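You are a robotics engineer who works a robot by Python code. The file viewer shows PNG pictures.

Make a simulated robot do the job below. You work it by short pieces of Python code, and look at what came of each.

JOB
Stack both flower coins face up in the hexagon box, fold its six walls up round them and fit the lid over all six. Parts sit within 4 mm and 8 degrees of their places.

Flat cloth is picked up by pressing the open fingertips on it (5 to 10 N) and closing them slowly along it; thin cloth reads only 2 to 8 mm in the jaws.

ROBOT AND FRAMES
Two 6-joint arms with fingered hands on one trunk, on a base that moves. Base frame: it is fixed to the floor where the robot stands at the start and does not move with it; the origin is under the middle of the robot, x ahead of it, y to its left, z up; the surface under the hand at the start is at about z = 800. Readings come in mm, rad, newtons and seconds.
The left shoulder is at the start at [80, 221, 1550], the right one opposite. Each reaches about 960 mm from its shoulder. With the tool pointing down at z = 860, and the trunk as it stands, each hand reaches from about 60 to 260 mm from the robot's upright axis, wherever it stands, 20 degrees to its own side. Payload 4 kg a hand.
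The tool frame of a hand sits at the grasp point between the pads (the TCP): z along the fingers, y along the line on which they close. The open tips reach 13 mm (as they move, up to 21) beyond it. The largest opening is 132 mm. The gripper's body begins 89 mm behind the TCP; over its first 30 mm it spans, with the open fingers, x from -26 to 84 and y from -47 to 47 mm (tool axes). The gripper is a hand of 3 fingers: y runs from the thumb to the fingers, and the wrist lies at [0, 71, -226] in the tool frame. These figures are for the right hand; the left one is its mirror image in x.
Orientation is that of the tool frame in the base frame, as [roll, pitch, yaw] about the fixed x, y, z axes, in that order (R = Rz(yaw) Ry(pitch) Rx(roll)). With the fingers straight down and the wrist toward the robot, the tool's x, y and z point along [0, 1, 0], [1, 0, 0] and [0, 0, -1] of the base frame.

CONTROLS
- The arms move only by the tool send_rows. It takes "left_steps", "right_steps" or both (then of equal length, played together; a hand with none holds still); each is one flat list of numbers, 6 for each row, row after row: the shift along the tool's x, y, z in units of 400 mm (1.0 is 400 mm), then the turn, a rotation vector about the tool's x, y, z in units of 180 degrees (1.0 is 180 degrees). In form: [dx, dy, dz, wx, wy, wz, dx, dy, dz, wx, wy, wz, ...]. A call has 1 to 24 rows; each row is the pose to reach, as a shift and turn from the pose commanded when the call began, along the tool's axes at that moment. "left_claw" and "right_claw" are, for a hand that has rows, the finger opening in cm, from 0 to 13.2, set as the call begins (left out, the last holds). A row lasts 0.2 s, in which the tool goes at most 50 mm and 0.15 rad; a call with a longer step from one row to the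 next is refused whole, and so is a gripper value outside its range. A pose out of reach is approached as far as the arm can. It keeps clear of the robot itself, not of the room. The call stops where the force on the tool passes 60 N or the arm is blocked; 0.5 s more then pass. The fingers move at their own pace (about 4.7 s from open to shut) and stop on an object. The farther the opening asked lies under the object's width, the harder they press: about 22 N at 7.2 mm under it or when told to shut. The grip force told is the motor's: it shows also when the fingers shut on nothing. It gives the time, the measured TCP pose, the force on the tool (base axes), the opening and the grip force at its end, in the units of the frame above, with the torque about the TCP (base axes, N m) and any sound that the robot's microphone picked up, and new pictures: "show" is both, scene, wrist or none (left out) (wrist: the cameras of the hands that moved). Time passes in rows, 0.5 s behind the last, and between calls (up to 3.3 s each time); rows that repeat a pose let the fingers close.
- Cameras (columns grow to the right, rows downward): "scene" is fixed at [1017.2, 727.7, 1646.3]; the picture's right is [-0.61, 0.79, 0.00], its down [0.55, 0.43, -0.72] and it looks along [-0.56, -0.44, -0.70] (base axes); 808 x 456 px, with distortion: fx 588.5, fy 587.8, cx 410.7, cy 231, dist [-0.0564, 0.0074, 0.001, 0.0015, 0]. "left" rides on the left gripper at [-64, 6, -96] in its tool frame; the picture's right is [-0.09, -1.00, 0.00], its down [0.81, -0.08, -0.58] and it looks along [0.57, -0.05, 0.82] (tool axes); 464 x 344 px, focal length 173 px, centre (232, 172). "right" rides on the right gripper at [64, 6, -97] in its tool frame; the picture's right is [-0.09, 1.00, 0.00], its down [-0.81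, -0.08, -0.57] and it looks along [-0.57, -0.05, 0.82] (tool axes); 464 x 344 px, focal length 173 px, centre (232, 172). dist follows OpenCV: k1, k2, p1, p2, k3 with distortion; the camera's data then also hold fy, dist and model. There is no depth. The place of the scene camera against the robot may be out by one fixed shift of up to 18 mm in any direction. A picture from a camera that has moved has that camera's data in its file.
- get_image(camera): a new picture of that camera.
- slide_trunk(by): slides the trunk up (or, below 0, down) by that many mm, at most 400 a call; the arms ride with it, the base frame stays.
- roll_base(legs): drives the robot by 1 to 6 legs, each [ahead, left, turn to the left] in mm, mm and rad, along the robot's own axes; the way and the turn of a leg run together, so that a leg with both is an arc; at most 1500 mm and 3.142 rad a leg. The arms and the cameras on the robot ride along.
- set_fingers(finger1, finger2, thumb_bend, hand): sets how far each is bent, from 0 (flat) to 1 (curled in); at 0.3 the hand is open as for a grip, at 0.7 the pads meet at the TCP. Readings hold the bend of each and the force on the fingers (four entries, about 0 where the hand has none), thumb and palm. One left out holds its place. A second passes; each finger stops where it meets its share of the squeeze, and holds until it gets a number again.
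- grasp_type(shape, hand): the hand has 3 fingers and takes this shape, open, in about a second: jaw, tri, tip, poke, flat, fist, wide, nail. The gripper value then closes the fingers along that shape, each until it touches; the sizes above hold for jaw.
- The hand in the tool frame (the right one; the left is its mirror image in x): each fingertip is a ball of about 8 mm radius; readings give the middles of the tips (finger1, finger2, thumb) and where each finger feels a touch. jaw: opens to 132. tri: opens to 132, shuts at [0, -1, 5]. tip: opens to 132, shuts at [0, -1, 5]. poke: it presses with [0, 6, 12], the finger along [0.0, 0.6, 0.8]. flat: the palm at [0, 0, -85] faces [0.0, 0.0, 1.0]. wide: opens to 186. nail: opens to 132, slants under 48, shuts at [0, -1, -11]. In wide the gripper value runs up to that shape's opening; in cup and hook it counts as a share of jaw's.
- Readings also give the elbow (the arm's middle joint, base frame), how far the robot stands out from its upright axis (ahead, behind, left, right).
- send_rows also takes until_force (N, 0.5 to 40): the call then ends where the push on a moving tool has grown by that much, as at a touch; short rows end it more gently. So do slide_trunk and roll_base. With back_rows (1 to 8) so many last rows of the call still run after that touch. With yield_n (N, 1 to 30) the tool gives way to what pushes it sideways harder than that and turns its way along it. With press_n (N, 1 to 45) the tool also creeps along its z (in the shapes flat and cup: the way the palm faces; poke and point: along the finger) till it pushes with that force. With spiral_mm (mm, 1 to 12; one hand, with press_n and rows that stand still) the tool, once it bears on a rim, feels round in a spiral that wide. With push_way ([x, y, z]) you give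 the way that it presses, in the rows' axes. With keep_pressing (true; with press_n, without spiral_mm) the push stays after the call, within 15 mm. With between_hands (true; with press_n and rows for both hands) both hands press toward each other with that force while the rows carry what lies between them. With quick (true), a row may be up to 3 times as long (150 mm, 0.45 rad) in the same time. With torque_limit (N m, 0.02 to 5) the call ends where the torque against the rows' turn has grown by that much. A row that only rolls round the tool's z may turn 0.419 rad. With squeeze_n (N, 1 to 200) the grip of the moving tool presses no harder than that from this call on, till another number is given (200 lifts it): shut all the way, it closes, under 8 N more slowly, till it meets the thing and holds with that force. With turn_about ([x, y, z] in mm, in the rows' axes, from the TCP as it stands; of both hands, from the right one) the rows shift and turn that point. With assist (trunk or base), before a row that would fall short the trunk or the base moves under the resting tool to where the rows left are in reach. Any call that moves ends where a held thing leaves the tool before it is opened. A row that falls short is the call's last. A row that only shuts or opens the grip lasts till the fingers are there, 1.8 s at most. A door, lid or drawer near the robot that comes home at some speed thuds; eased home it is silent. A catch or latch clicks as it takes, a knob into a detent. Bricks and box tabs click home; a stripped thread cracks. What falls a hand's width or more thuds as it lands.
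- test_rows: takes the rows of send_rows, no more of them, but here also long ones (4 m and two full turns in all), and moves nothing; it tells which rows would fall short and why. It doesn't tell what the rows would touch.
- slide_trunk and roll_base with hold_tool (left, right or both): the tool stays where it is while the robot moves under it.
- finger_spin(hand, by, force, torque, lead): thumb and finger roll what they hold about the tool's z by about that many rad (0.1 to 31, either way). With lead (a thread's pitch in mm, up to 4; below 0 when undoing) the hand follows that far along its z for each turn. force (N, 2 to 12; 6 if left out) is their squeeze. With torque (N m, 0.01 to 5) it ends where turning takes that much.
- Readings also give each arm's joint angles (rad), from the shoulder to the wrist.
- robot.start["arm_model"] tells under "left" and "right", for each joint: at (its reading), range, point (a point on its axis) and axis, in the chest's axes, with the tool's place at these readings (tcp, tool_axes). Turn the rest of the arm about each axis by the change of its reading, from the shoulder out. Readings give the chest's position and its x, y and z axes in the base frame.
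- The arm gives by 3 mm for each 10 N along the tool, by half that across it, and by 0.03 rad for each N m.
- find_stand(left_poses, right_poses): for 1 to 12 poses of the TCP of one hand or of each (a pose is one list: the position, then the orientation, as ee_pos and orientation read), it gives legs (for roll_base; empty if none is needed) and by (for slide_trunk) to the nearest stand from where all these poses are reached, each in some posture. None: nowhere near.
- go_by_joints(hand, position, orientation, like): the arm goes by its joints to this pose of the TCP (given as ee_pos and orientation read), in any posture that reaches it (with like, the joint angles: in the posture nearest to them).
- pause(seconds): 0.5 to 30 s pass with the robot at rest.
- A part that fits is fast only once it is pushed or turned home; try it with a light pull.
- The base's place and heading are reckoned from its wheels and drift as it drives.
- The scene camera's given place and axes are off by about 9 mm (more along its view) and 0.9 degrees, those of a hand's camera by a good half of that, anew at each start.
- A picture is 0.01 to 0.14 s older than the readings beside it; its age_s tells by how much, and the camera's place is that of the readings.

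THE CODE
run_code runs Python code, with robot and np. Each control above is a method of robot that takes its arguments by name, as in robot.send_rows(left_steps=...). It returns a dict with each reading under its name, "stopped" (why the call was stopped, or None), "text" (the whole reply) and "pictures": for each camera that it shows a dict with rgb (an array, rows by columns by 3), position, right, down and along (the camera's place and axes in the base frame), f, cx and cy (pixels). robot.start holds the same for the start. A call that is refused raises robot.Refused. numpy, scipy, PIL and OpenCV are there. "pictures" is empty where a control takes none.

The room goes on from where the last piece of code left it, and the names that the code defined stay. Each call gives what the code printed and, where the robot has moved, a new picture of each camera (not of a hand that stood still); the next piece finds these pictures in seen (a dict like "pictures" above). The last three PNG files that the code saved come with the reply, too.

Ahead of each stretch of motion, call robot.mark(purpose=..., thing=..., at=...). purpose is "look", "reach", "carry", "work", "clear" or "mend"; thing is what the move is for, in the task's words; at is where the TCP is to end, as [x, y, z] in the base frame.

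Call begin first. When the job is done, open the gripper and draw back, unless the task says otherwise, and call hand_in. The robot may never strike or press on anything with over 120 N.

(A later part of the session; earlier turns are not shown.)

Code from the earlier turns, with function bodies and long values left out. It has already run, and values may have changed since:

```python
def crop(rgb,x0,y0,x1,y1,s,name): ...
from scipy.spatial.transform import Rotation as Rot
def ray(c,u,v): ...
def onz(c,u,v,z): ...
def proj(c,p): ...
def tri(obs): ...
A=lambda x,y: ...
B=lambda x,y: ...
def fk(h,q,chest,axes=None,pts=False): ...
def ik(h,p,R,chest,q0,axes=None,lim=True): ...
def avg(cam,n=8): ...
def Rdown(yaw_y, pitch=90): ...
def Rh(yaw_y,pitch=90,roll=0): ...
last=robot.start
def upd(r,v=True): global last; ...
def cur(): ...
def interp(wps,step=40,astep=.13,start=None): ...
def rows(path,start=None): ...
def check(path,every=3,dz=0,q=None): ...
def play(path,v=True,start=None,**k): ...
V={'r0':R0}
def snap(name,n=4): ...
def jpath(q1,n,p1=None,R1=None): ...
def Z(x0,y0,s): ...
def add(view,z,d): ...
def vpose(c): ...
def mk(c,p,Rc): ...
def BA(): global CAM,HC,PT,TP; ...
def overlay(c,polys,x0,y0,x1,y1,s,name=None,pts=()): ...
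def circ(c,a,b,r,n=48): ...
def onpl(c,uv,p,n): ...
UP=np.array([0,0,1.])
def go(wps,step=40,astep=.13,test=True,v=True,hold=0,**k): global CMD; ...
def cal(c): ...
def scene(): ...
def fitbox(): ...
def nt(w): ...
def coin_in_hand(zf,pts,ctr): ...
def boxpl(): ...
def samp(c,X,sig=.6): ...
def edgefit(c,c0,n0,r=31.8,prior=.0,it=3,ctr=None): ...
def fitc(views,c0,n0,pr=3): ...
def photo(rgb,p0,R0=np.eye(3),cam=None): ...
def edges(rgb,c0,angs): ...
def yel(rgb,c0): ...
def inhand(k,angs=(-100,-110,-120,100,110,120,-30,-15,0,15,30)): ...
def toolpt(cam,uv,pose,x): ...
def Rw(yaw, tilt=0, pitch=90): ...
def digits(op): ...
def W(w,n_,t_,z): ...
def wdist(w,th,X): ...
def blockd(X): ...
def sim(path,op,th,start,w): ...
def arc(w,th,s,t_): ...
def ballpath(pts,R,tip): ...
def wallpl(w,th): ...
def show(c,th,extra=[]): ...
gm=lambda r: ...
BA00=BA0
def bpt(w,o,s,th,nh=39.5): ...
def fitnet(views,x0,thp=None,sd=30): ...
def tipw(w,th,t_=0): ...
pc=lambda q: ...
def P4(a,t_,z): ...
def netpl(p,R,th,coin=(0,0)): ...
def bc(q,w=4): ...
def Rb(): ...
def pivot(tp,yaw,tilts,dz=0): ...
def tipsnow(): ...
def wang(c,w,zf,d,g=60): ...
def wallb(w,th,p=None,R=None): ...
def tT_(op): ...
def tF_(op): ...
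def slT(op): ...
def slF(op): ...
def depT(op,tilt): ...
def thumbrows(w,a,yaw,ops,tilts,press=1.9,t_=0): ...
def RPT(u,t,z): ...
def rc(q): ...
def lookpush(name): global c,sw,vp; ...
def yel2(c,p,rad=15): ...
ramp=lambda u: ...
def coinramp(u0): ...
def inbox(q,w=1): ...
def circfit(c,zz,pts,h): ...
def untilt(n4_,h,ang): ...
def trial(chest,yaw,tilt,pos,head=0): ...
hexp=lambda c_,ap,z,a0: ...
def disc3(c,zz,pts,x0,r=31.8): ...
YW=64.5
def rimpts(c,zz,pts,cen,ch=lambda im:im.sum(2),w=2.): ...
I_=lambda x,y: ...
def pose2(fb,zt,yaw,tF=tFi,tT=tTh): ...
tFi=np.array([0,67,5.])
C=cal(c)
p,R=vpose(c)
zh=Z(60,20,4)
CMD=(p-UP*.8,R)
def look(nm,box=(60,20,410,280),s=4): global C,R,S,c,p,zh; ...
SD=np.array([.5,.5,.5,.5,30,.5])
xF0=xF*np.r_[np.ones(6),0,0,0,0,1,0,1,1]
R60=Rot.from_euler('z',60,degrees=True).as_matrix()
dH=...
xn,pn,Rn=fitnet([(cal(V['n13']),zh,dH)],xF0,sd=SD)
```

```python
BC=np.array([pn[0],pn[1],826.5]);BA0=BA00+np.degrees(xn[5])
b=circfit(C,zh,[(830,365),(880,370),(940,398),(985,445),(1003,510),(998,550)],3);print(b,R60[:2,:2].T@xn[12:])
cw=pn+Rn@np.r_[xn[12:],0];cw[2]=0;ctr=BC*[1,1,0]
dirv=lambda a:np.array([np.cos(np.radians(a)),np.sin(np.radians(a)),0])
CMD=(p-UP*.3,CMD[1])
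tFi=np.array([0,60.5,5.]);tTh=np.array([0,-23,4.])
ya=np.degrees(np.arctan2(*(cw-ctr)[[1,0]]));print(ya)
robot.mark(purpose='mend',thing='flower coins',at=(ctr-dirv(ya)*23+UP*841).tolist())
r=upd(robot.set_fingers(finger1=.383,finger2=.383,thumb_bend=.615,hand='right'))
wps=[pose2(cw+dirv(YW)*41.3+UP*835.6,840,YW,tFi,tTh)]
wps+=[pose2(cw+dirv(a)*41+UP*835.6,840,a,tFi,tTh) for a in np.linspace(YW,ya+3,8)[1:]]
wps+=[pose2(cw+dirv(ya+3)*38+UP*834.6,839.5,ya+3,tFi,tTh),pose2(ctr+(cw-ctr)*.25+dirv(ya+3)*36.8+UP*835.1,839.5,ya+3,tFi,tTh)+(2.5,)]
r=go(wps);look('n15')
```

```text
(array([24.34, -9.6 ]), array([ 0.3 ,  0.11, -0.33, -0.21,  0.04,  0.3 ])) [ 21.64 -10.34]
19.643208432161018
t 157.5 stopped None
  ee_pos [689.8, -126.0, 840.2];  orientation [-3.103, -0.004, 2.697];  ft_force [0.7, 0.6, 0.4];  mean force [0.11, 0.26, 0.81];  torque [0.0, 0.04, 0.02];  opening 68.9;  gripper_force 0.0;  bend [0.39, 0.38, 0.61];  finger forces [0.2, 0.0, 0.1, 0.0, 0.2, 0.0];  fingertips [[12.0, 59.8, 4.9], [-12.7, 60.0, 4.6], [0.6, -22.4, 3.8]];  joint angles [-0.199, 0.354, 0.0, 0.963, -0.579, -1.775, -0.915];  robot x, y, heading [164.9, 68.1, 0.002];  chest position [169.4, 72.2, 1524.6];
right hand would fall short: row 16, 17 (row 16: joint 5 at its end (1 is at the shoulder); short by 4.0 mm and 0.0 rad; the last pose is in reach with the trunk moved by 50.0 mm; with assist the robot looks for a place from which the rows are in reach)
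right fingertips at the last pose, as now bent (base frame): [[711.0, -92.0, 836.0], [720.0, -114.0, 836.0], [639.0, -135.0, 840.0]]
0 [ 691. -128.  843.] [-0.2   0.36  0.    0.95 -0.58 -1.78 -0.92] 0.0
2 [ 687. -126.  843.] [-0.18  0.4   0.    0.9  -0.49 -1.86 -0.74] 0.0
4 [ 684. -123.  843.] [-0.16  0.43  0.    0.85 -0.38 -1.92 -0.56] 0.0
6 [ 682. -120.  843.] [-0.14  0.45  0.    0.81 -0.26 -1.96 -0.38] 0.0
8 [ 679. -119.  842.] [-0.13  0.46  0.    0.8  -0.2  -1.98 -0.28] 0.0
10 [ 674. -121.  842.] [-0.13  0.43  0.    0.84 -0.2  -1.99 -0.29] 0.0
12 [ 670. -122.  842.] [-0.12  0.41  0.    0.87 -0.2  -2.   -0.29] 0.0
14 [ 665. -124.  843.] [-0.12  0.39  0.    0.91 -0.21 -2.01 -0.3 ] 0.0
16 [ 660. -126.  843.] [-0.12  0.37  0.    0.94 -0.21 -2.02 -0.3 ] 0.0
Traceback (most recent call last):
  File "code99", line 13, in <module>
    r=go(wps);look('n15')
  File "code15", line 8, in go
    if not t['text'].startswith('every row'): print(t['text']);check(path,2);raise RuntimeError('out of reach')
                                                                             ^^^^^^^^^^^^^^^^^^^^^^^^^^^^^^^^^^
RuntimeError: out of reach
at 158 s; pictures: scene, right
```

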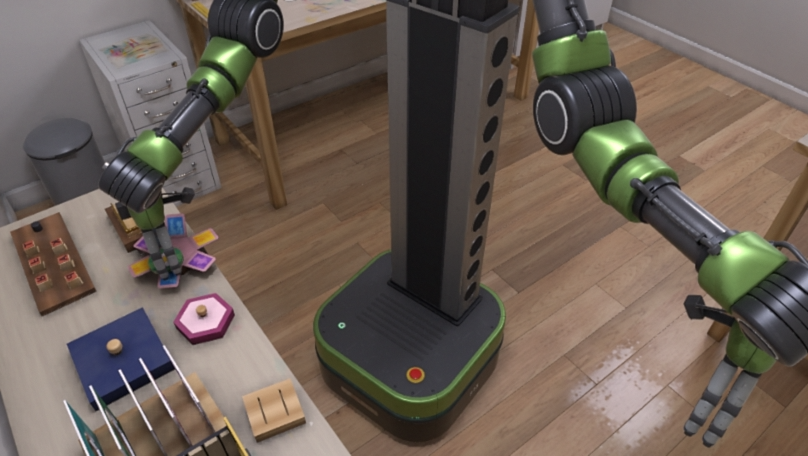

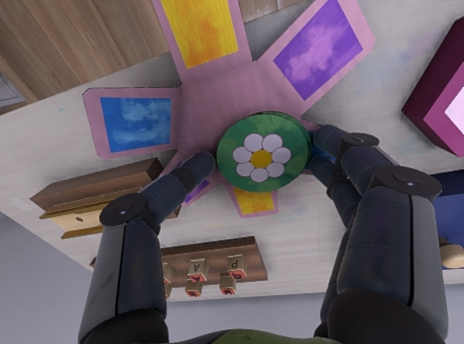

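```python
r=upd(robot.slide_trunk(by=28,hold_tool='right'))
c=snap('n15');p,R=vpose(c);print(p-CMD[0])
r=go(wps);look('n16')
```

```text
t 158.8 stopped None
  ee_pos [689.8, -126.0, 840.4];  orientation [-3.108, -0.001, 2.694];  ft_force [-0.5, 0.5, 0.3];  torque [-0.04, -0.01, -0.01];  opening 69.4;  gripper_force 0.8;  bend [0.38, 0.38, 0.62];  finger forces [0.2, 0.0, 0.1, 0.0, 0.9, 0.0];  fingertips [[12.3, 61.3, 4.7], [-12.2, 61.8, 5.0], [0.6, -22.4, 3.8]];  touch [None, None, [0.0, -24.0, 14.3]];  joint angles [-0.199, 0.398, 0.0, 0.808, -0.567, -1.676, -0.852];  robot x, y, heading [164.9, 68.1, 0.002];  chest position [169.5, 72.8, 1553.4];
[-0.05  0.39 -0.19]
t 162.6 stopped None
  ee_pos [661.3, -125.2, 842.8];  orientation [-3.097, -0.006, 1.959];  ft_force [-0.2, -0.2, 0.6];  torque [-0.02, -0.02, -0.02];  opening 70.3;  gripper_force 0.3;  bend [0.38, 0.38, 0.62];  finger forces [0.1, 0.1, 0.0, 0.1, 0.0, 0.0];  fingertips [[12.2, 62.2, 4.3], [-12.2, 61.8, 5.0], [0.6, -22.4, 3.8]];  joint angles [-0.113, 0.417, 0.0, 0.782, -0.194, -1.913, -0.281];  right joints allow a turn about the tool's z of [3.316, -2.618];  robot x, y, heading [164.9, 68.1, 0.002];  chest position [169.5, 72.5, 1553.4];
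  read-cmd [0.84 0.45 0.24] [ 0.23  0.34 -0.4 ]
vpose-cmd [0.86 0.72 0.3 ]
[ 46.71  -6.51 835.92] [ 36.82 -28.82 835.08] [-35.66  15.65 840.04]
at 163 s; pictures: scene, right, left, s.png, h.png
```

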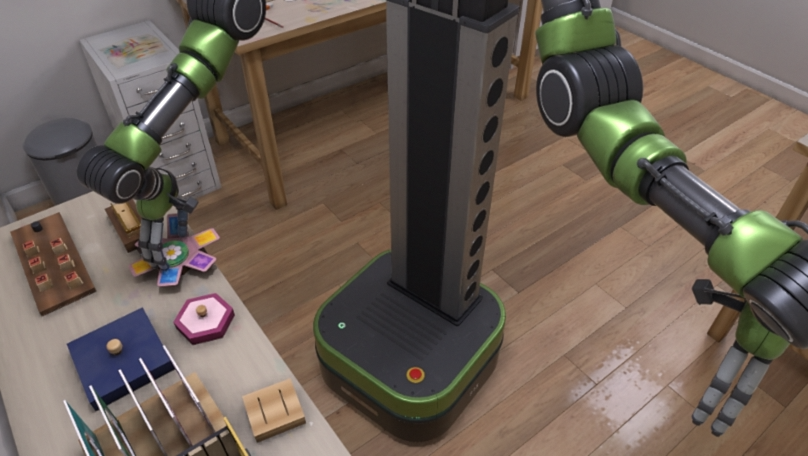

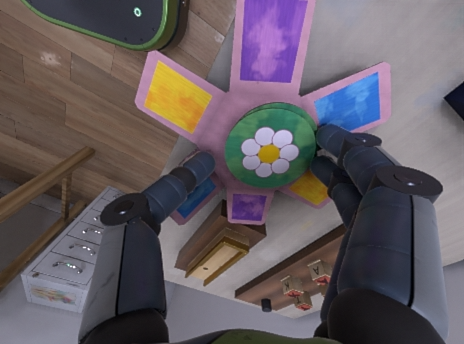

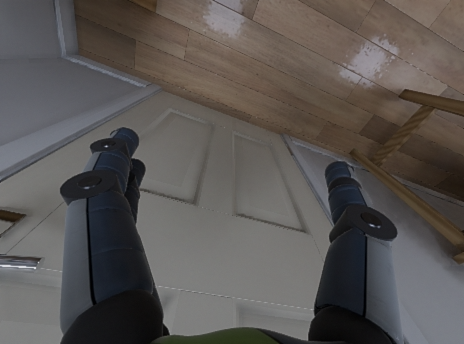

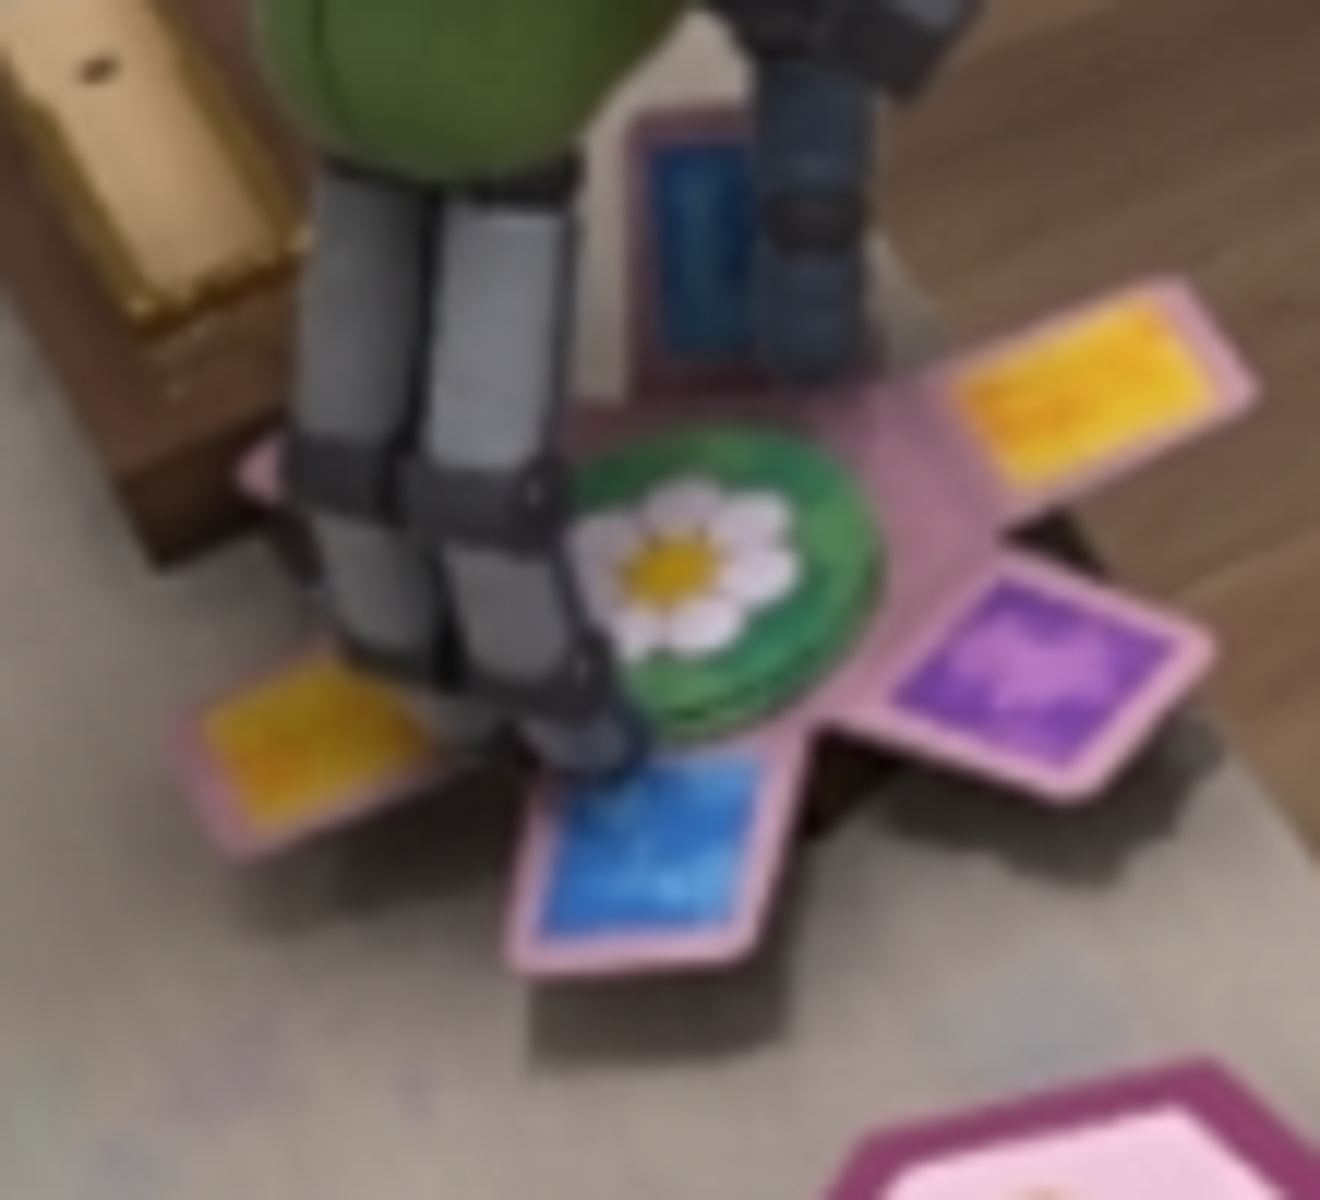

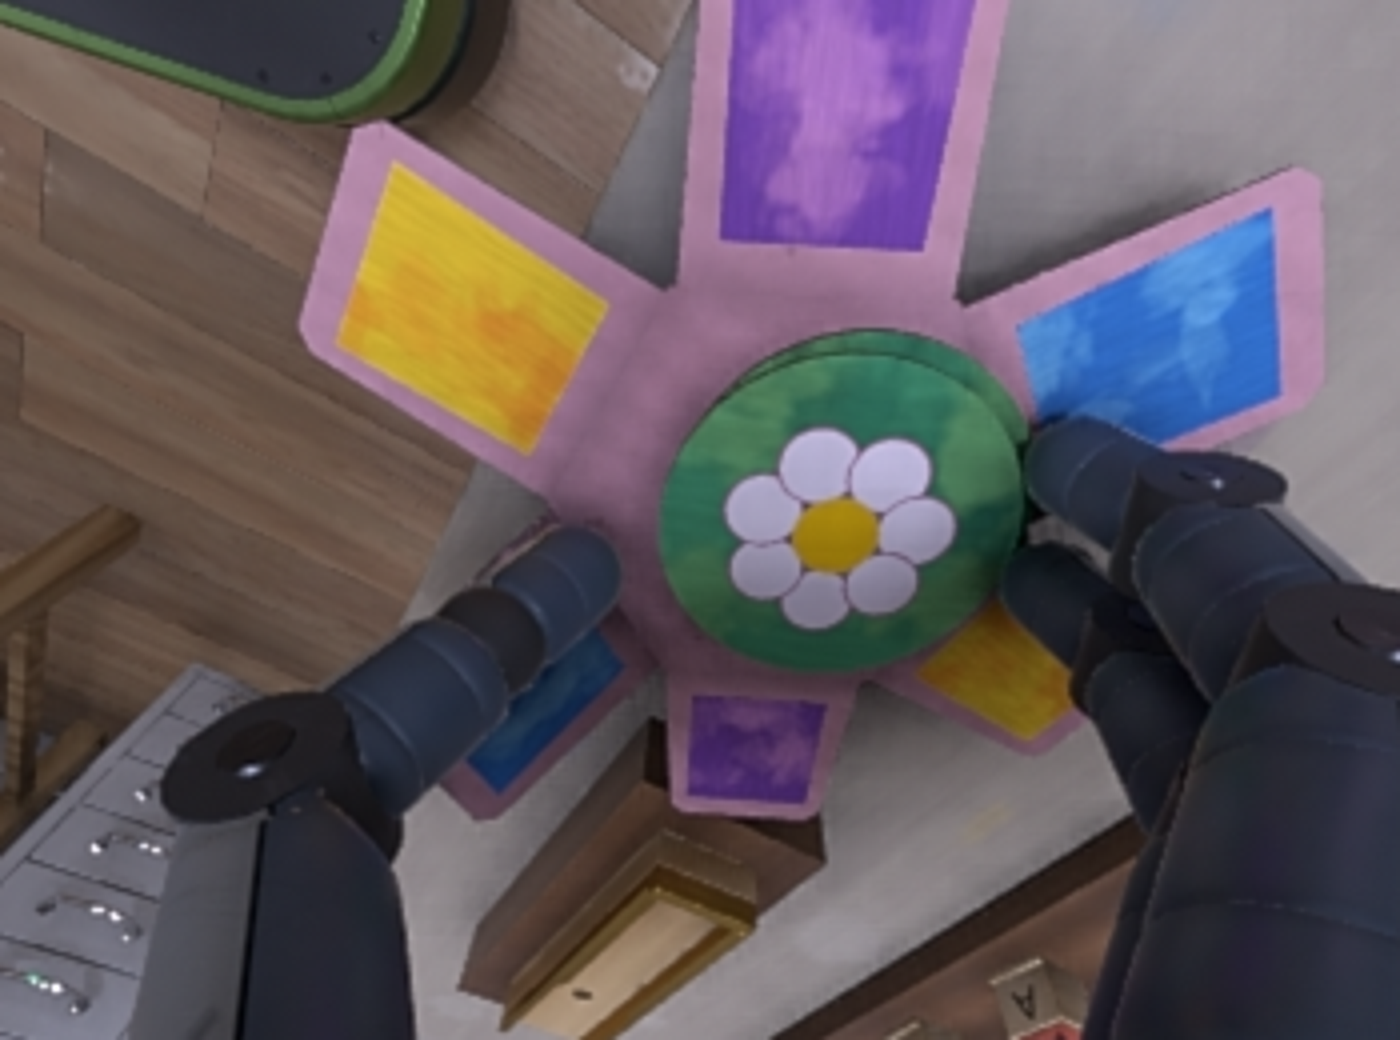

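```python
dH={(3,0,1):(529,457),(3,0,-1):(610,303),(3,1,1):(335,346),(3,1,-1):(394,159),(2,0,1):(719,240),(2,0,-1):(924,252),(1,0,1):(1016,327),(1,1,1):(1273,205),(1,1,-1):(1282,398),(0,0,-1):(917,672),(0,1,-1):(1027,742),(5,0,1):(827,702),(5,0,-1):(692,695),(5,1,1):(805,804),(5,1,-1):(685,797),(4,0,1):(626,665),(4,1,1):(498,793),'c':(836,535)}
SD=np.array([.5,5,.5,.5,30,.5])
xn,pn,Rn=fitnet([(C,zh,dH)],xF0,sd=SD)
topp=[(660,525),(680,450),(745,380),(860,353),(950,375),(1005,430),(1024,500),(1000,590),(930,650),(830,673),(740,655),(680,600)]
lowp=[(760,364),(810,339),(875,329),(940,342),(995,380),(1028,425)]
a=circfit(C,zh,topp,6);b=circfit(C,zh,lowp,3);print(a,b)
ta=R.T@(pn+Rn@R60@np.r_[a[0],6]-p);tb=R.T@(pn+Rn@R60@np.r_[b[0],3]-p);print(ta,tb,R.T@(pn-p))
for tp in c['tips']: print(inbox(p+R@tp))
```

```text
centre [ 674.53 -118.33  826.79] shift [-14.68  -4.96   0.29] tilt 0.4 toward -12.0 rot [0.1  0.38 4.43] walls [ 0.04  0.    0.    0.   45.75 -0.05] coin [7.3 4.7] rms 0.34
(array([ 7.86, -4.58]), array([ 0.09,  0.57,  1.17,  0.22,  0.12, -0.25, -0.22,  1.12,  1.04, -0.  ,  0.26,  0.04])) (array([10.88, -2.92]), array([-0.12,  0.13,  0.13, -0.04, -0.32,  0.22]))
[-0.34 24.17  9.07] [ 2.32 26.47 12.  ] [ 0.99 15.41 15.42]
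[47.96 -7.11  9.36]
[ 38.51 -29.61   8.61]
[-34.83  13.46  13.04]
at 163 s; pictures: none, as the robot has not moved
```

```python
BC=np.array([pn[0],pn[1],826.5]);BA0=BA00+np.degrees(xn[5]);CMD=((p+CMD[0])/2,R)
tP=np.array([0,38.2,5.])
def yawT(w): return (BA0+60*w+180+140)%360-140
def pinpose(w,n_,z,tilt,t_=0): R=Rw(yawT(w),tilt);return W(w,n_,t_,z)-R@tP,R
robot.mark(purpose='reach',thing='wall of the hexagon box',at=pinpose(4,-14,846,8)[0].tolist())
r=go([(CMD[0]+dirv(22)*3+UP*4,None),(CMD[0]+dirv(22)*6+UP*36,None,16)],v=False,squeeze_n=10)
r=upd(robot.set_fingers(finger1=.51,finger2=.51,thumb_bend=.37,hand='right'),False)
r=go([pinpose(4,-14,866,8)],astep=.05,hold=1)
r=go([pinpose(4,-14,846,8)+(7,)]);look('n17')
```

```text
right hand would fall short: row 4 (row 4: joint 5 at its end (1 is at the shoulder); short by 9.0 mm and 0.0 rad; no clear posture reaches the last pose from here; it does with the base 0.0 mm ahead and 100.0 to the left; it does with the tool turned by [0.244, -0.105, 0.0] rad about the base axes; with assist the robot looks for a place from which the rows are in reach)
right fingertips at the last pose, as now bent (base frame): [[718.0, -89.0, 872.0], [727.0, -112.0, 872.0], [644.0, -133.0, 876.0]]
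0 [ 664. -124.  847.] [-0.12  0.44  0.    0.75 -0.19 -1.91 -0.28] 0.0
2 [ 666. -123.  868.] [-0.12  0.4   0.    0.88 -0.2  -2.   -0.29] 0.0
3 [ 666. -123.  879.] [-0.12  0.39  0.    0.93 -0.2  -2.04 -0.3 ] 0.0
Traceback (most recent call last):
  File "code102", line 6, in <module>
    r=go([(CMD[0]+dirv(22)*3+UP*4,None),(CMD[0]+dirv(22)*6+UP*36,None,16)],v=False,squeeze_n=10)
  File "code15", line 8, in go
    if not t['text'].startswith('every row'): print(t['text']);check(path,2);raise RuntimeError('out of reach')
                                                                             ^^^^^^^^^^^^^^^^^^^^^^^^^^^^^^^^^^
RuntimeError: out of reach
at 163 s; pictures: scene
```

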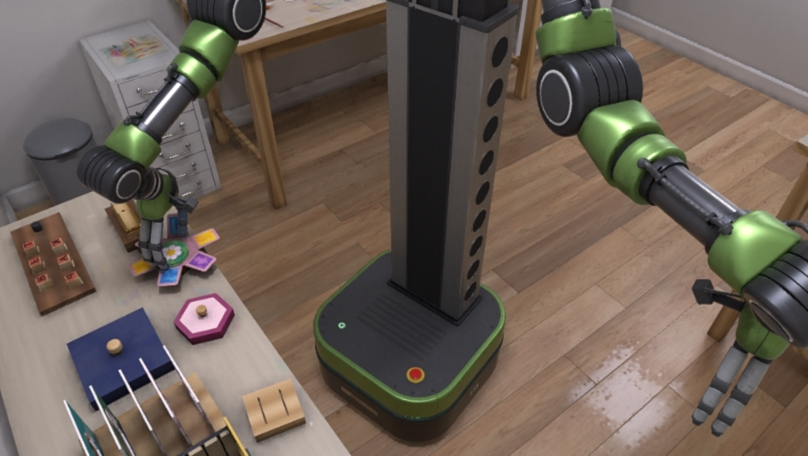

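```python
def trial(chest,pose,y):
    q=np.array(last['right_joint angles']);e=0
    for a in np.linspace(22,y,6):
        q,e=ik('right',pose[0],Rot.from_euler('z',a-y,degrees=True).as_matrix()@pose[1],np.array(chest,float),q,last['chest axes'],lim=False)
    return q,e
for cz in(1568,1583):
    print(cz)
    for w in(4,5,0,3,2,1):
        print(' ',w,round(yawT(w)),[(z,tl,np.round(trial((169.5,72.5,cz),pinpose(w,-5,z,tl),yawT(w))[0][[3,5,6]],2).tolist()) for z,tl in[(842,-16),(842,8),(890,0),(890,-10)]])
```

```text
1568
  4 44 [(842, -16, [1.15, -1.61, -0.7]), (842, 8, [0.7, -1.85, -0.56]), (890, 0, [1.15, -1.96, -0.69]), (890, -10, [1.29, -1.85, -0.72])]
  5 104 [(842, -16, [1.04, -1.2, -1.65]), (842, 8, [-0.63, -0.89, -0.48]), (890, 0, [1.29, -1.42, -1.55]), (890, -10, [1.28, -1.37, -1.66])]
  0 164 [(842, -16, [0.94, -0.84, -2.72]), (842, 8, [1.27, -0.58, -2.35]), (890, 0, [1.4, -0.83, -2.61]), (890, -10, [1.27, -0.95, -2.71])]
  3 -16 [(842, -16, [1.17, -1.69, 0.36]), (842, 8, [0.61, -1.9, 0.29]), (890, 0, [1.13, -2.06, 0.36]), (890, -10, [1.29, -1.94, 0.38])]
  2 -76 [(842, -16, [1.08, -1.35, 1.35]), (842, 8, [0.94, -1.56, 1.1]), (890, 0, [1.24, -1.62, 1.28]), (890, -10, [1.28, -1.54, 1.37])]
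  1 -136 [(842, -16, [0.96, -0.93, 2.34]), (842, 8, [1.23, -0.83, 1.9]), (890, 0, [1.38, -0.98, 2.19]), (890, -10, [1.27, -1.05, 2.33])]
1583
  4 44 [(842, -16, [1.07, -1.56, -0.69]), (842, 8, [0.55, -1.77, -0.52]), (890, 0, [1.09, -1.92, -0.67]), (890, -10, [1.23, -1.8, -0.71])]
  5 104 [(842, -16, [0.95, -1.15, -1.63]), (842, 8, [-0.55, -0.9, -0.52]), (890, 0, [1.23, -1.38, -1.52]), (890, -10, [1.22, -1.33, -1.63])]
  0 164 [(842, -16, [0.84, -0.78, -2.7]), (842, 8, [1.2, -0.54, -2.3]), (890, 0, [1.34, -0.78, -2.59]), (890, -10, [1.21, -0.91, -2.7])]
  3 -16 [(842, -16, [1.09, -1.64, 0.36]), (842, 8, [0.01, -1.59, 0.21]), (890, 0, [1.06, -2.01, 0.35]), (890, -10, [1.23, -1.89, 0.37])]
  2 -76 [(842, -16, [1.0, -1.29, 1.33]), (842, 8, [0.85, -1.52, 1.06]), (890, 0, [1.18, -1.58, 1.25]), (890, -10, [1.22, -1.5, 1.34])]
  1 -136 [(842, -16, [0.87, -0.87, 2.31]), (842, 8, [1.15, -0.79, 1.85]), (890, 0, [1.32, -0.94, 2.16]), (890, -10, [1.21, -1.01, 2.31])]
at 163 s; pictures: none, as the robot has not moved
```

```python
r=go([(CMD[0]+dirv(22)*3+UP*4,None),(CMD[0]+dirv(22)*6+UP*18,None,16)],v=False,squeeze_n=10)
z0=r['chest position'][2]
r=upd(robot.slide_trunk(by=16),False);CMD=(CMD[0]+UP*16,CMD[1]);print(r['chest position'],cur()[0]-CMD[0])
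r=upd(robot.set_fingers(finger1=.51,finger2=.51,thumb_bend=.37,hand='right'),False)
r=go([pinpose(4,-14,868,5)],astep=.05,hold=1)
r=go([pinpose(4,-14,846,6)+(7,)]);look('n17')
```

```text
read-cmd [-0.85 -0.96 -1.51] [-0.05  0.03  0.06]
[169.0, 71.0, 1568.2] [-1.35 -0.86 -0.91]
t 167.8 stopped None
  ee_pos [656.5, -134.3, 876.2];  orientation [-3.059, 0.008, 2.341];  ft_force [0.0, 0.8, 0.6];  torque [0.01, 0.0, 0.02];  opening 89.5;  gripper_force 0.0;  bend [0.51, 0.51, 0.37];  finger forces [0.0, 0.0, 0.0, 0.1, 0.1, 0.0];  fingertips [[11.9, 40.3, 5.2], [-12.1, 40.3, 4.7], [-0.1, -63.9, 4.5]];  joint angles [-0.168, 0.342, 0.0, 0.944, -0.447, -1.932, -0.621];  right joints allow a turn about the tool's z of [3.665, -2.269];  robot x, y, heading [164.9, 68.1, 0.002];  chest position [169.6, 71.3, 1567.3];
  read-cmd [-1.06  0.46 -0.11] [-0.14 -0.51  0.06]
t 169.8 stopped None
  ee_pos [658.0, -136.7, 855.0];  orientation [-3.041, 0.005, 2.34];  ft_force [-0.2, -0.1, 0.6];  torque [-0.01, -0.03, -0.02];  opening 89.5;  gripper_force 0.0;  bend [0.51, 0.51, 0.37];  finger forces [0.0, 0.1, 0.0, 0.0, 0.0, 0.0];  fingertips [[11.9, 40.3, 5.2], [-12.1, 40.3, 4.7], [-0.1, -63.9, 4.5]];  joint angles [-0.169, 0.4, 0.0, 0.784, -0.44, -1.852, -0.578];  right joints allow a turn about the tool's z of [3.665, -2.269];  robot x, y, heading [164.9, 68.1, 0.002];  chest position [169.8, 71.2, 1567.3];
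  read-cmd [ 0.33 -2.05  0.03] [-0.04 -0.37  0.  ]
vpose-cmd [-0.09 -1.42  0.61]
[ 15.05  10.92 846.3 ] [ 15.11 -13.08 846.91] [-88.55  -1.07 857.52]
at 170 s; pictures: scene, right, left, s.png, h.png
```

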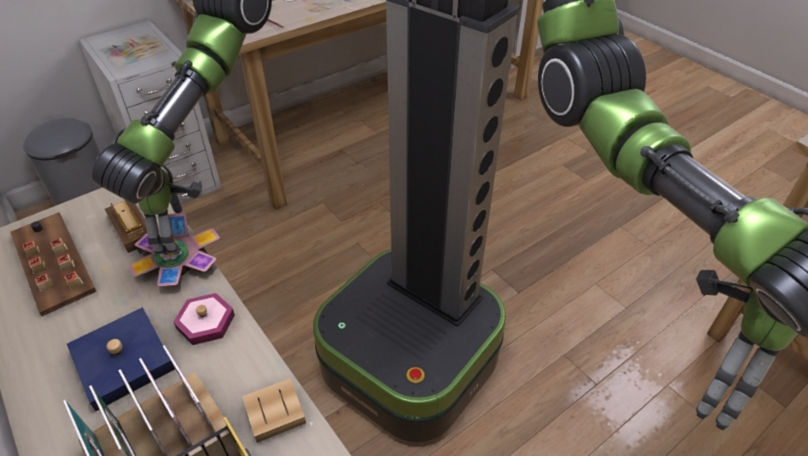

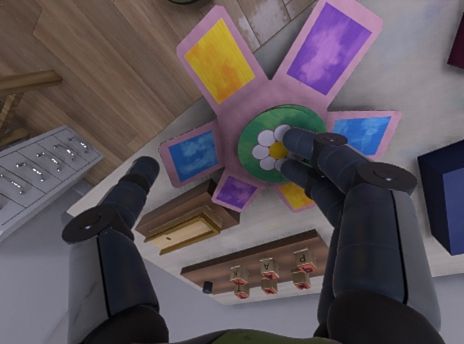

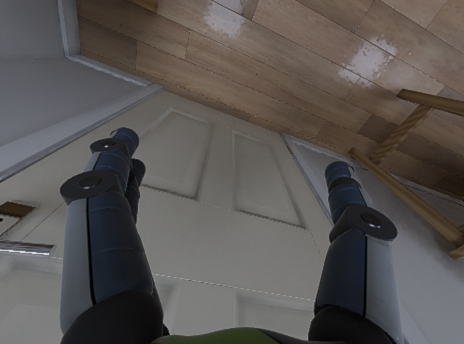

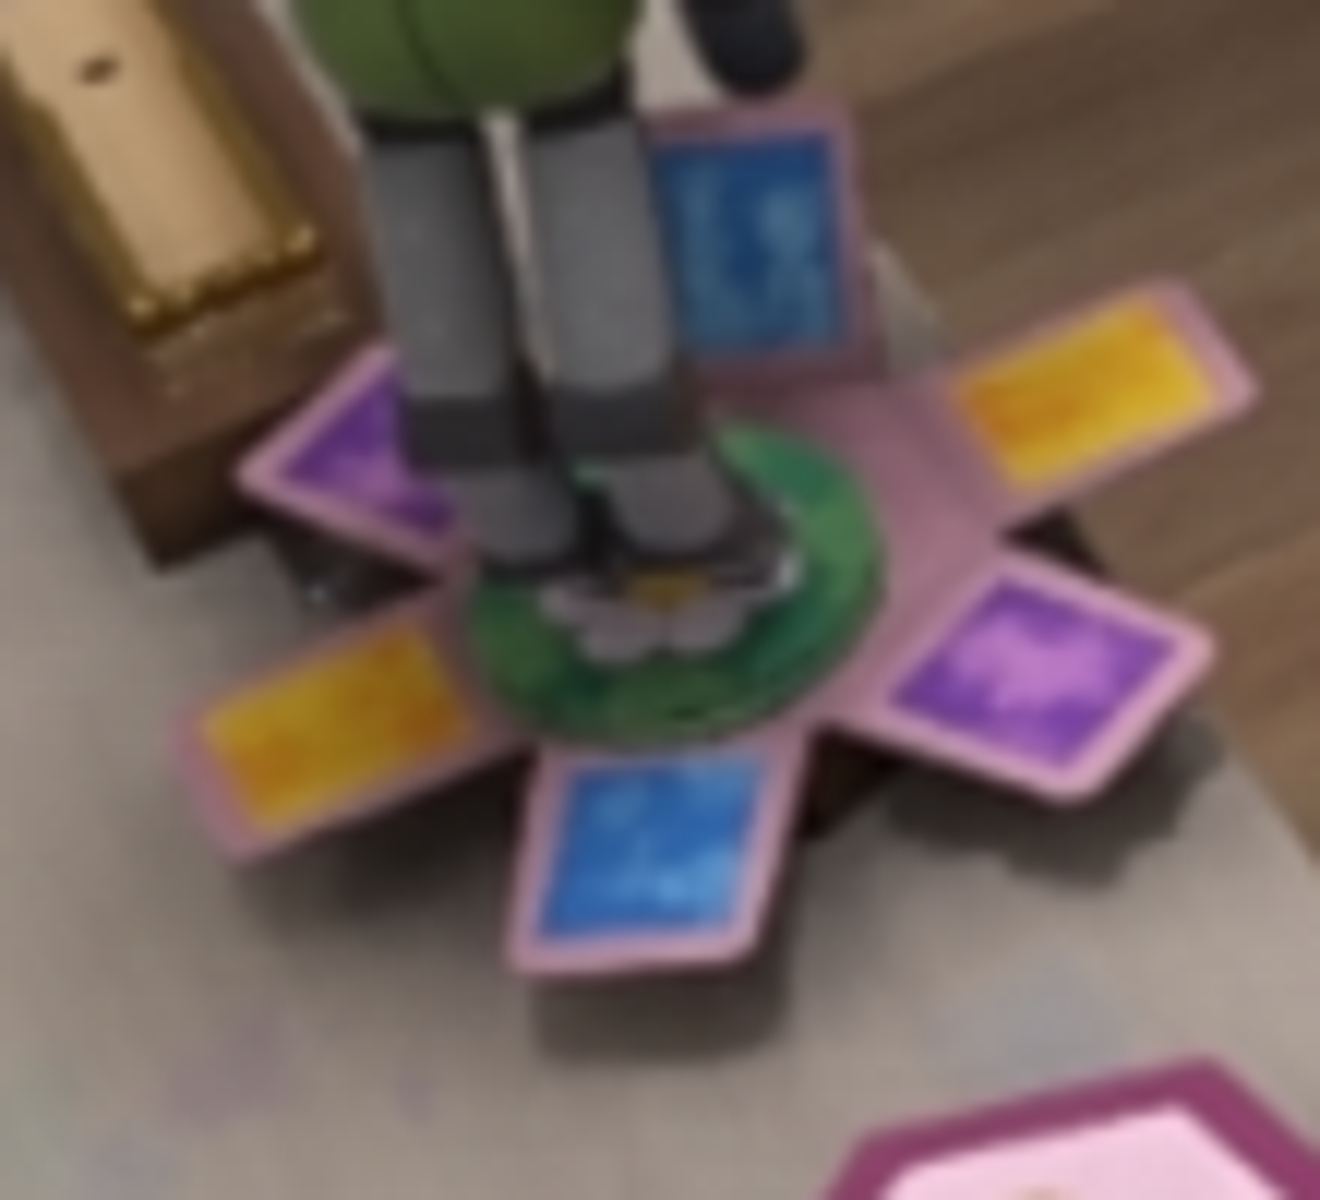

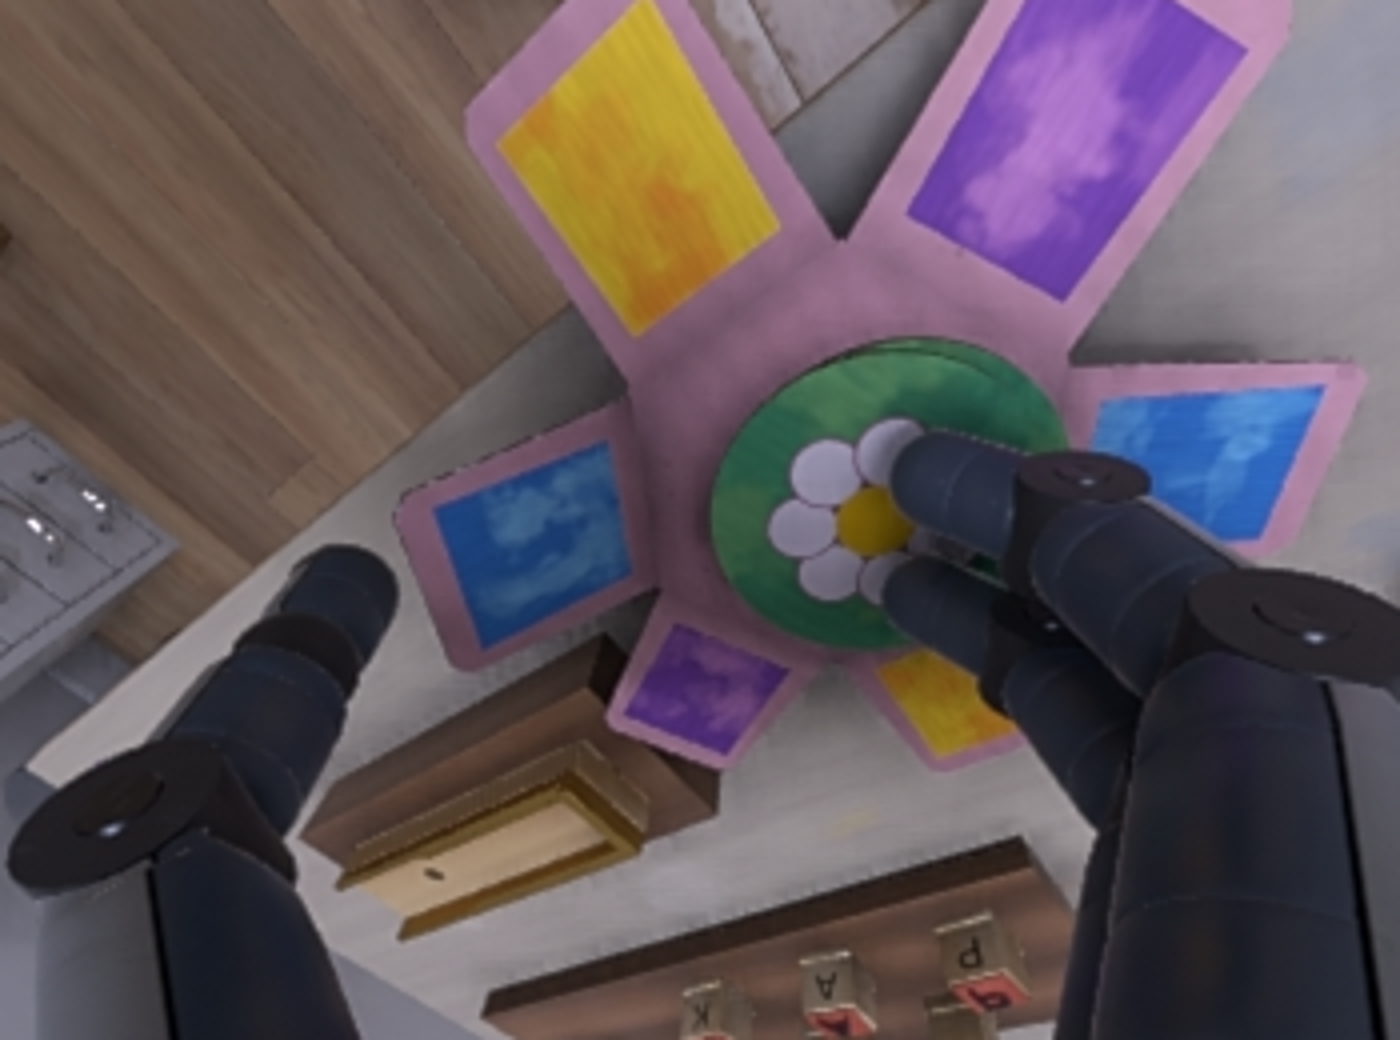

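```python
tP=np.array([0,40.2,5.]);CMD=((p+CMD[0])/2,Rot.from_matrix([R,CMD[1]]).mean().as_matrix())
robot.mark(purpose='work',thing='wall of the hexagon box',at=pinpose(4,-9,842,6)[0].tolist())
r=go([pinpose(4,-9,844.5,6)],v=False)
r=go([(CMD[0],None)],hold=3,press_n=5,keep_pressing=True,push_way=(CMD[1].T@-UP).tolist())
print(r['text'][:300]);look('n18')
```

```text
read-cmd [-1.04 -0.69 -0.07] [-0.04 -0.37  0.  ]
t 171.8 stopped None
  ee_pos [653.1, -139.3, 849.5];  orientation [-3.045, 0.005, 2.342];  ft_force [-0.2, 0.3, 4.0];  mean force [-0.07, -0.19, 1.13];  still pressing with 5;  torque [0.14, -0.11, 0.01];  opening 88.3;  gripper_force 2.6;  bend [0.51, 0.51, 0.37];  finger forces [4.0, 0.9, 0.0, 0.1, 0.0, 0.1];  fingertips [[12.0, 39.2, 4.2], [-11.5, 39.5, 4.5], [-0.1, -63.9, 4.5]];  touch [[13.2, 39.2, 13.9], [-9.9, 40.2, 14.5], None];  joint angles [-0.162, 0.389, 0.0, 0.78, -0.442, -1.834, -0.578];  right joints allow a turn about the tool's z of [3.665, -2.269];  robot x, y, heading [164.9, 68.1, 0.002];  chest position [168.9, 71.6, 1569.0];
  read-cmd [ 0.46  0.21 -4.17] [ 0.12 -0.53  0.12]
time: 171.8
left_ee_pos: [472.1, 788.9, 1035.6]
left_orientation: [-3.139, 0.002, 1.567]
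left_ft_force: [0.4, 0.4, -0.5]
left_mean force: [-0.03, 0.03, 0.03]
left_torque: [0.01, 0.0, 0.01]
left_opening: 132.1
left_gripper_force: 0.0
left_shape: jaw
left_bend: [0.3, 0.3, 0.3]
left_finger forces: [0.0
vpose-cmd [ 0.48 -0.46 -4.68]
[  8.16  11.36 840.96] [  8.47 -12.14 840.74] [-94.46  -0.86 850.7 ]
at 172 s; pictures: scene, right, s.png, h.png
```

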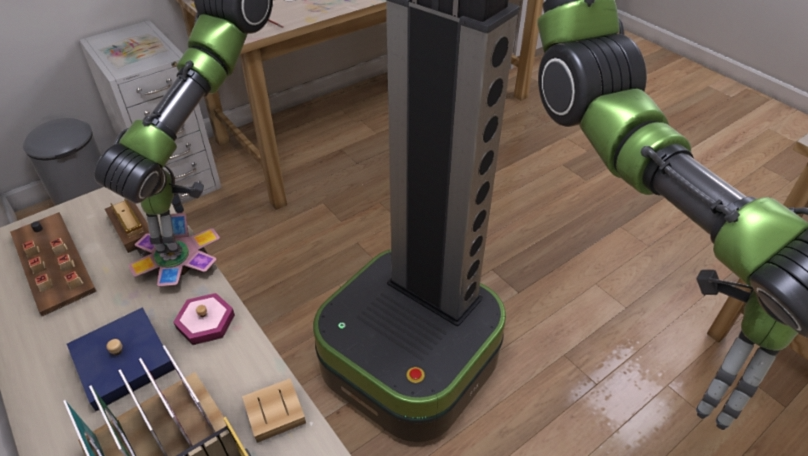

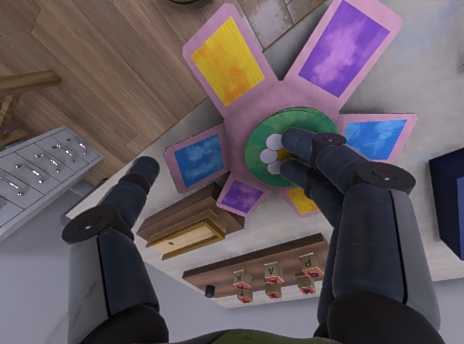

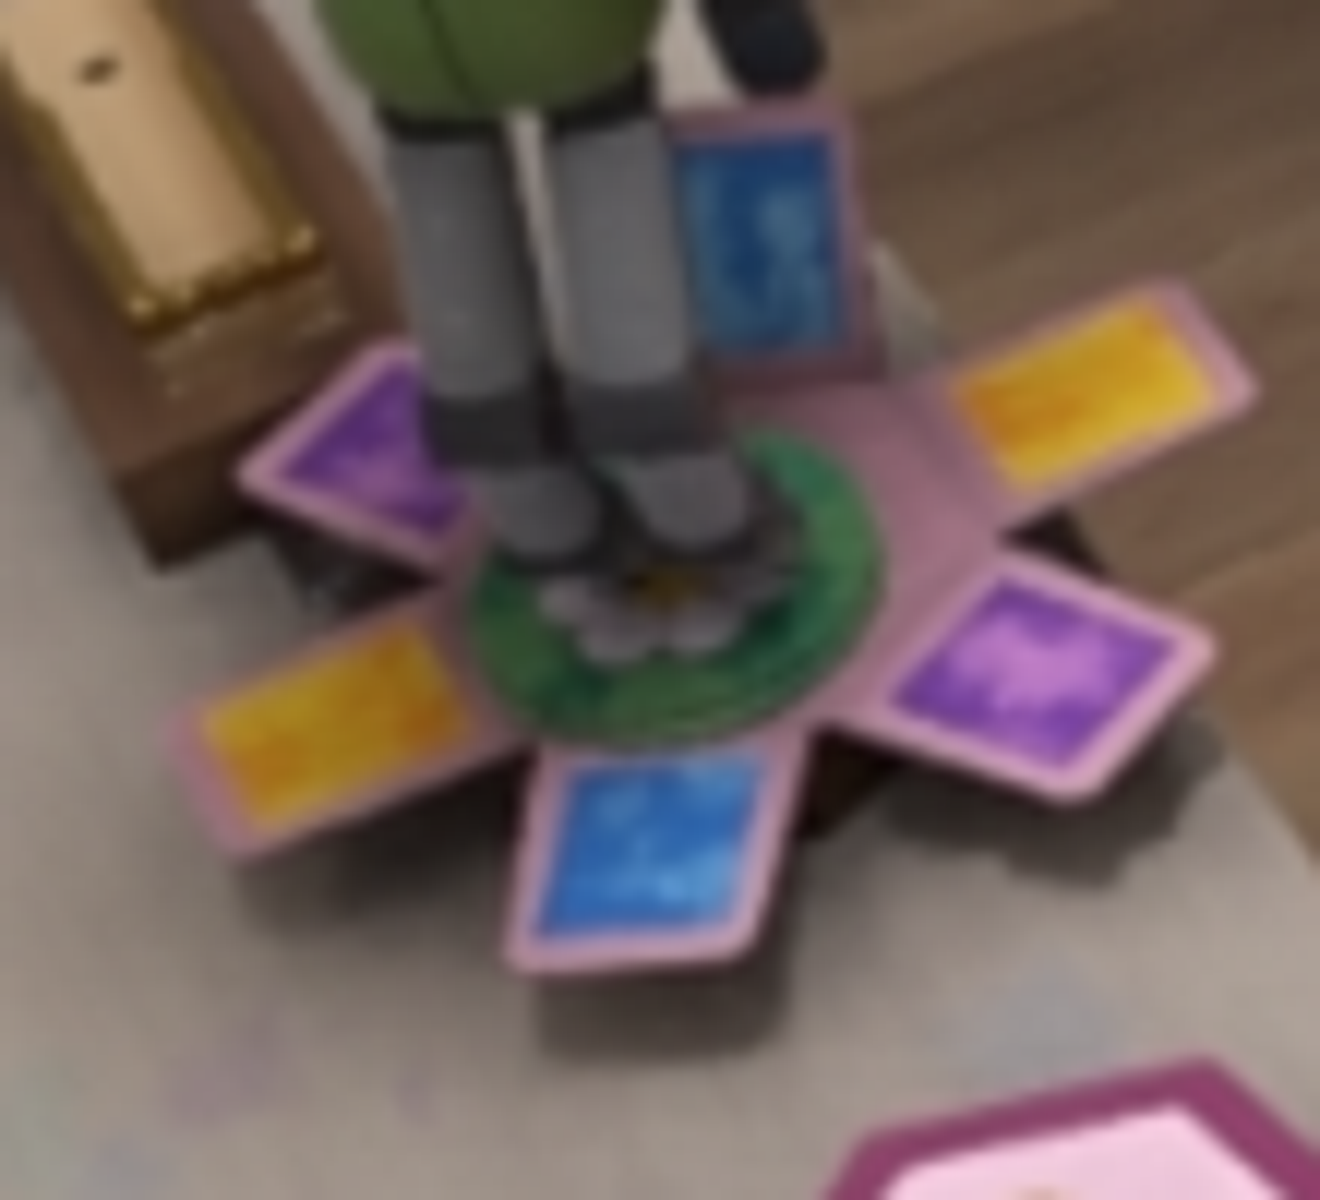

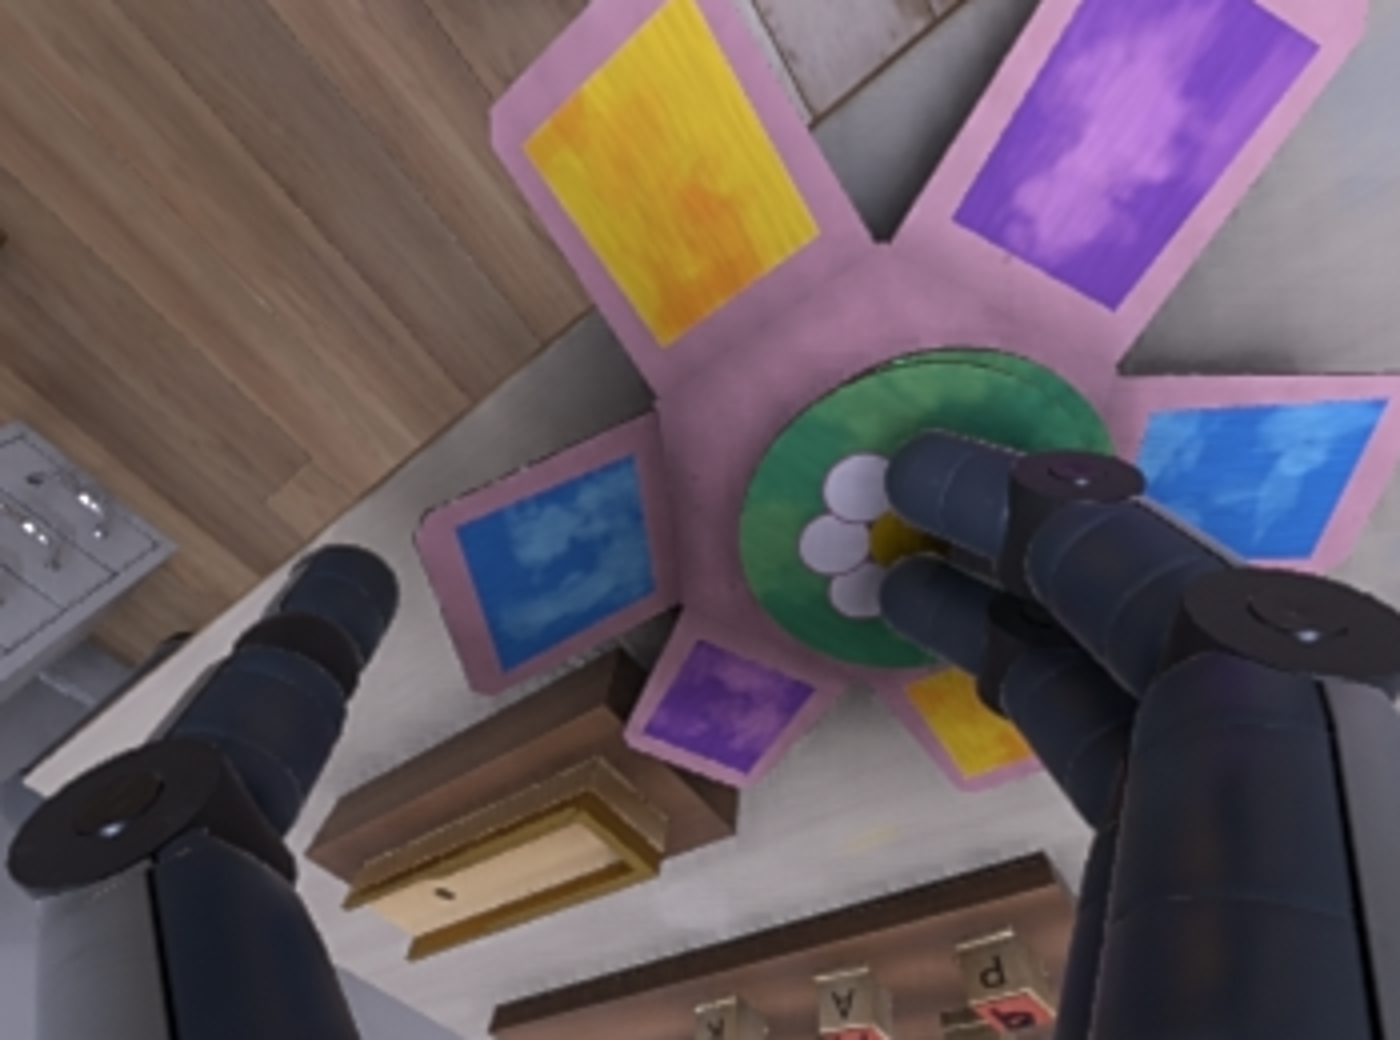

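```python
def st(r): print(r['time'],'F',r['right_finger forces'],'mean',r.get('right_mean force'),'bend',r['right_bend'],'thumb',r['right_fingertips'][2],'f1',r['right_fingertips'][0],'z',r['right_ee_pos'],r.get('right_still pressing with'),r.get('sound'));return r
def curl(b,tmax=7):
    r=st(upd(robot.set_fingers(thumb_bend=b,hand='right'),False));t0=r['time']
    while abs(r['right_bend'][2]-b)>.011 and r['time']-t0<tmax:
        if sum(r['right_finger forces'][:2])<1.5 and b>r['right_bend'][2]:
            print('hold lost');r=st(upd(robot.set_fingers(thumb_bend=r['right_bend'][2],hand='right'),False));break
        r=st(upd(robot.pause(seconds=.5),False))
    return r
r=curl(.70);look('n19')
```

```text
173.0 F [2.0, 1.7, 0.0, 0.0, 0.1, 0.1] mean [-0.76, -0.3, 5.13] bend [0.5, 0.5, 0.58] thumb [0.8, -34.2, 6.0] f1 [12.2, 40.7, 4.6] z [652.9, -140.1, 849.3] None None
173.5 F [1.9, 1.6, 0.1, 0.1, 0.1, 0.1] mean [-0.61, -0.65, 3.61] bend [0.5, 0.5, 0.59] thumb [-0.4, -33.3, 6.5] f1 [12.0, 42.4, 3.8] z [652.8, -140.1, 849.1] None None
174.1 F [1.7, 1.4, 0.1, 0.1, 0.0, 0.0] mean [0.11, -0.33, 3.24] bend [0.5, 0.5, 0.59] thumb [-0.4, -33.3, 6.5] f1 [12.0, 42.4, 3.8] z [652.8, -140.1, 849.0] None None
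174.6 F [1.8, 1.5, 0.0, 0.1, 0.1, 0.1] mean [-0.09, -0.29, 2.4] bend [0.5, 0.5, 0.59] thumb [0.0, -31.7, 5.5] f1 [12.0, 42.4, 3.8] z [652.8, -140.1, 848.9] None None
175.2 F [5.0, 1.1, 0.0, 0.0, 0.3, 0.0] mean [0.82, 1.48, 5.64] bend [0.51, 0.52, 0.66] thumb [0.0, -17.8, 5.9] f1 [12.2, 38.6, 7.0] z [654.5, -139.4, 849.6] None None
175.7 F [0.1, 4.2, 0.1, 0.0, 0.5, 0.0] mean [0.37, -0.13, 4.99] bend [0.51, 0.51, 0.7] thumb [0.1, -8.9, 4.0] f1 [12.0, 40.6, 4.3] z [652.1, -142.5, 848.6] None None
vpose-cmd [-0.26 -2.36 -5.24]
[  7.66  10.51 840.02] [  5.92 -13.6  839.48] [-41.54  -1.44 845.35]
at 176 s; pictures: scene, right, s.png, h.png
```

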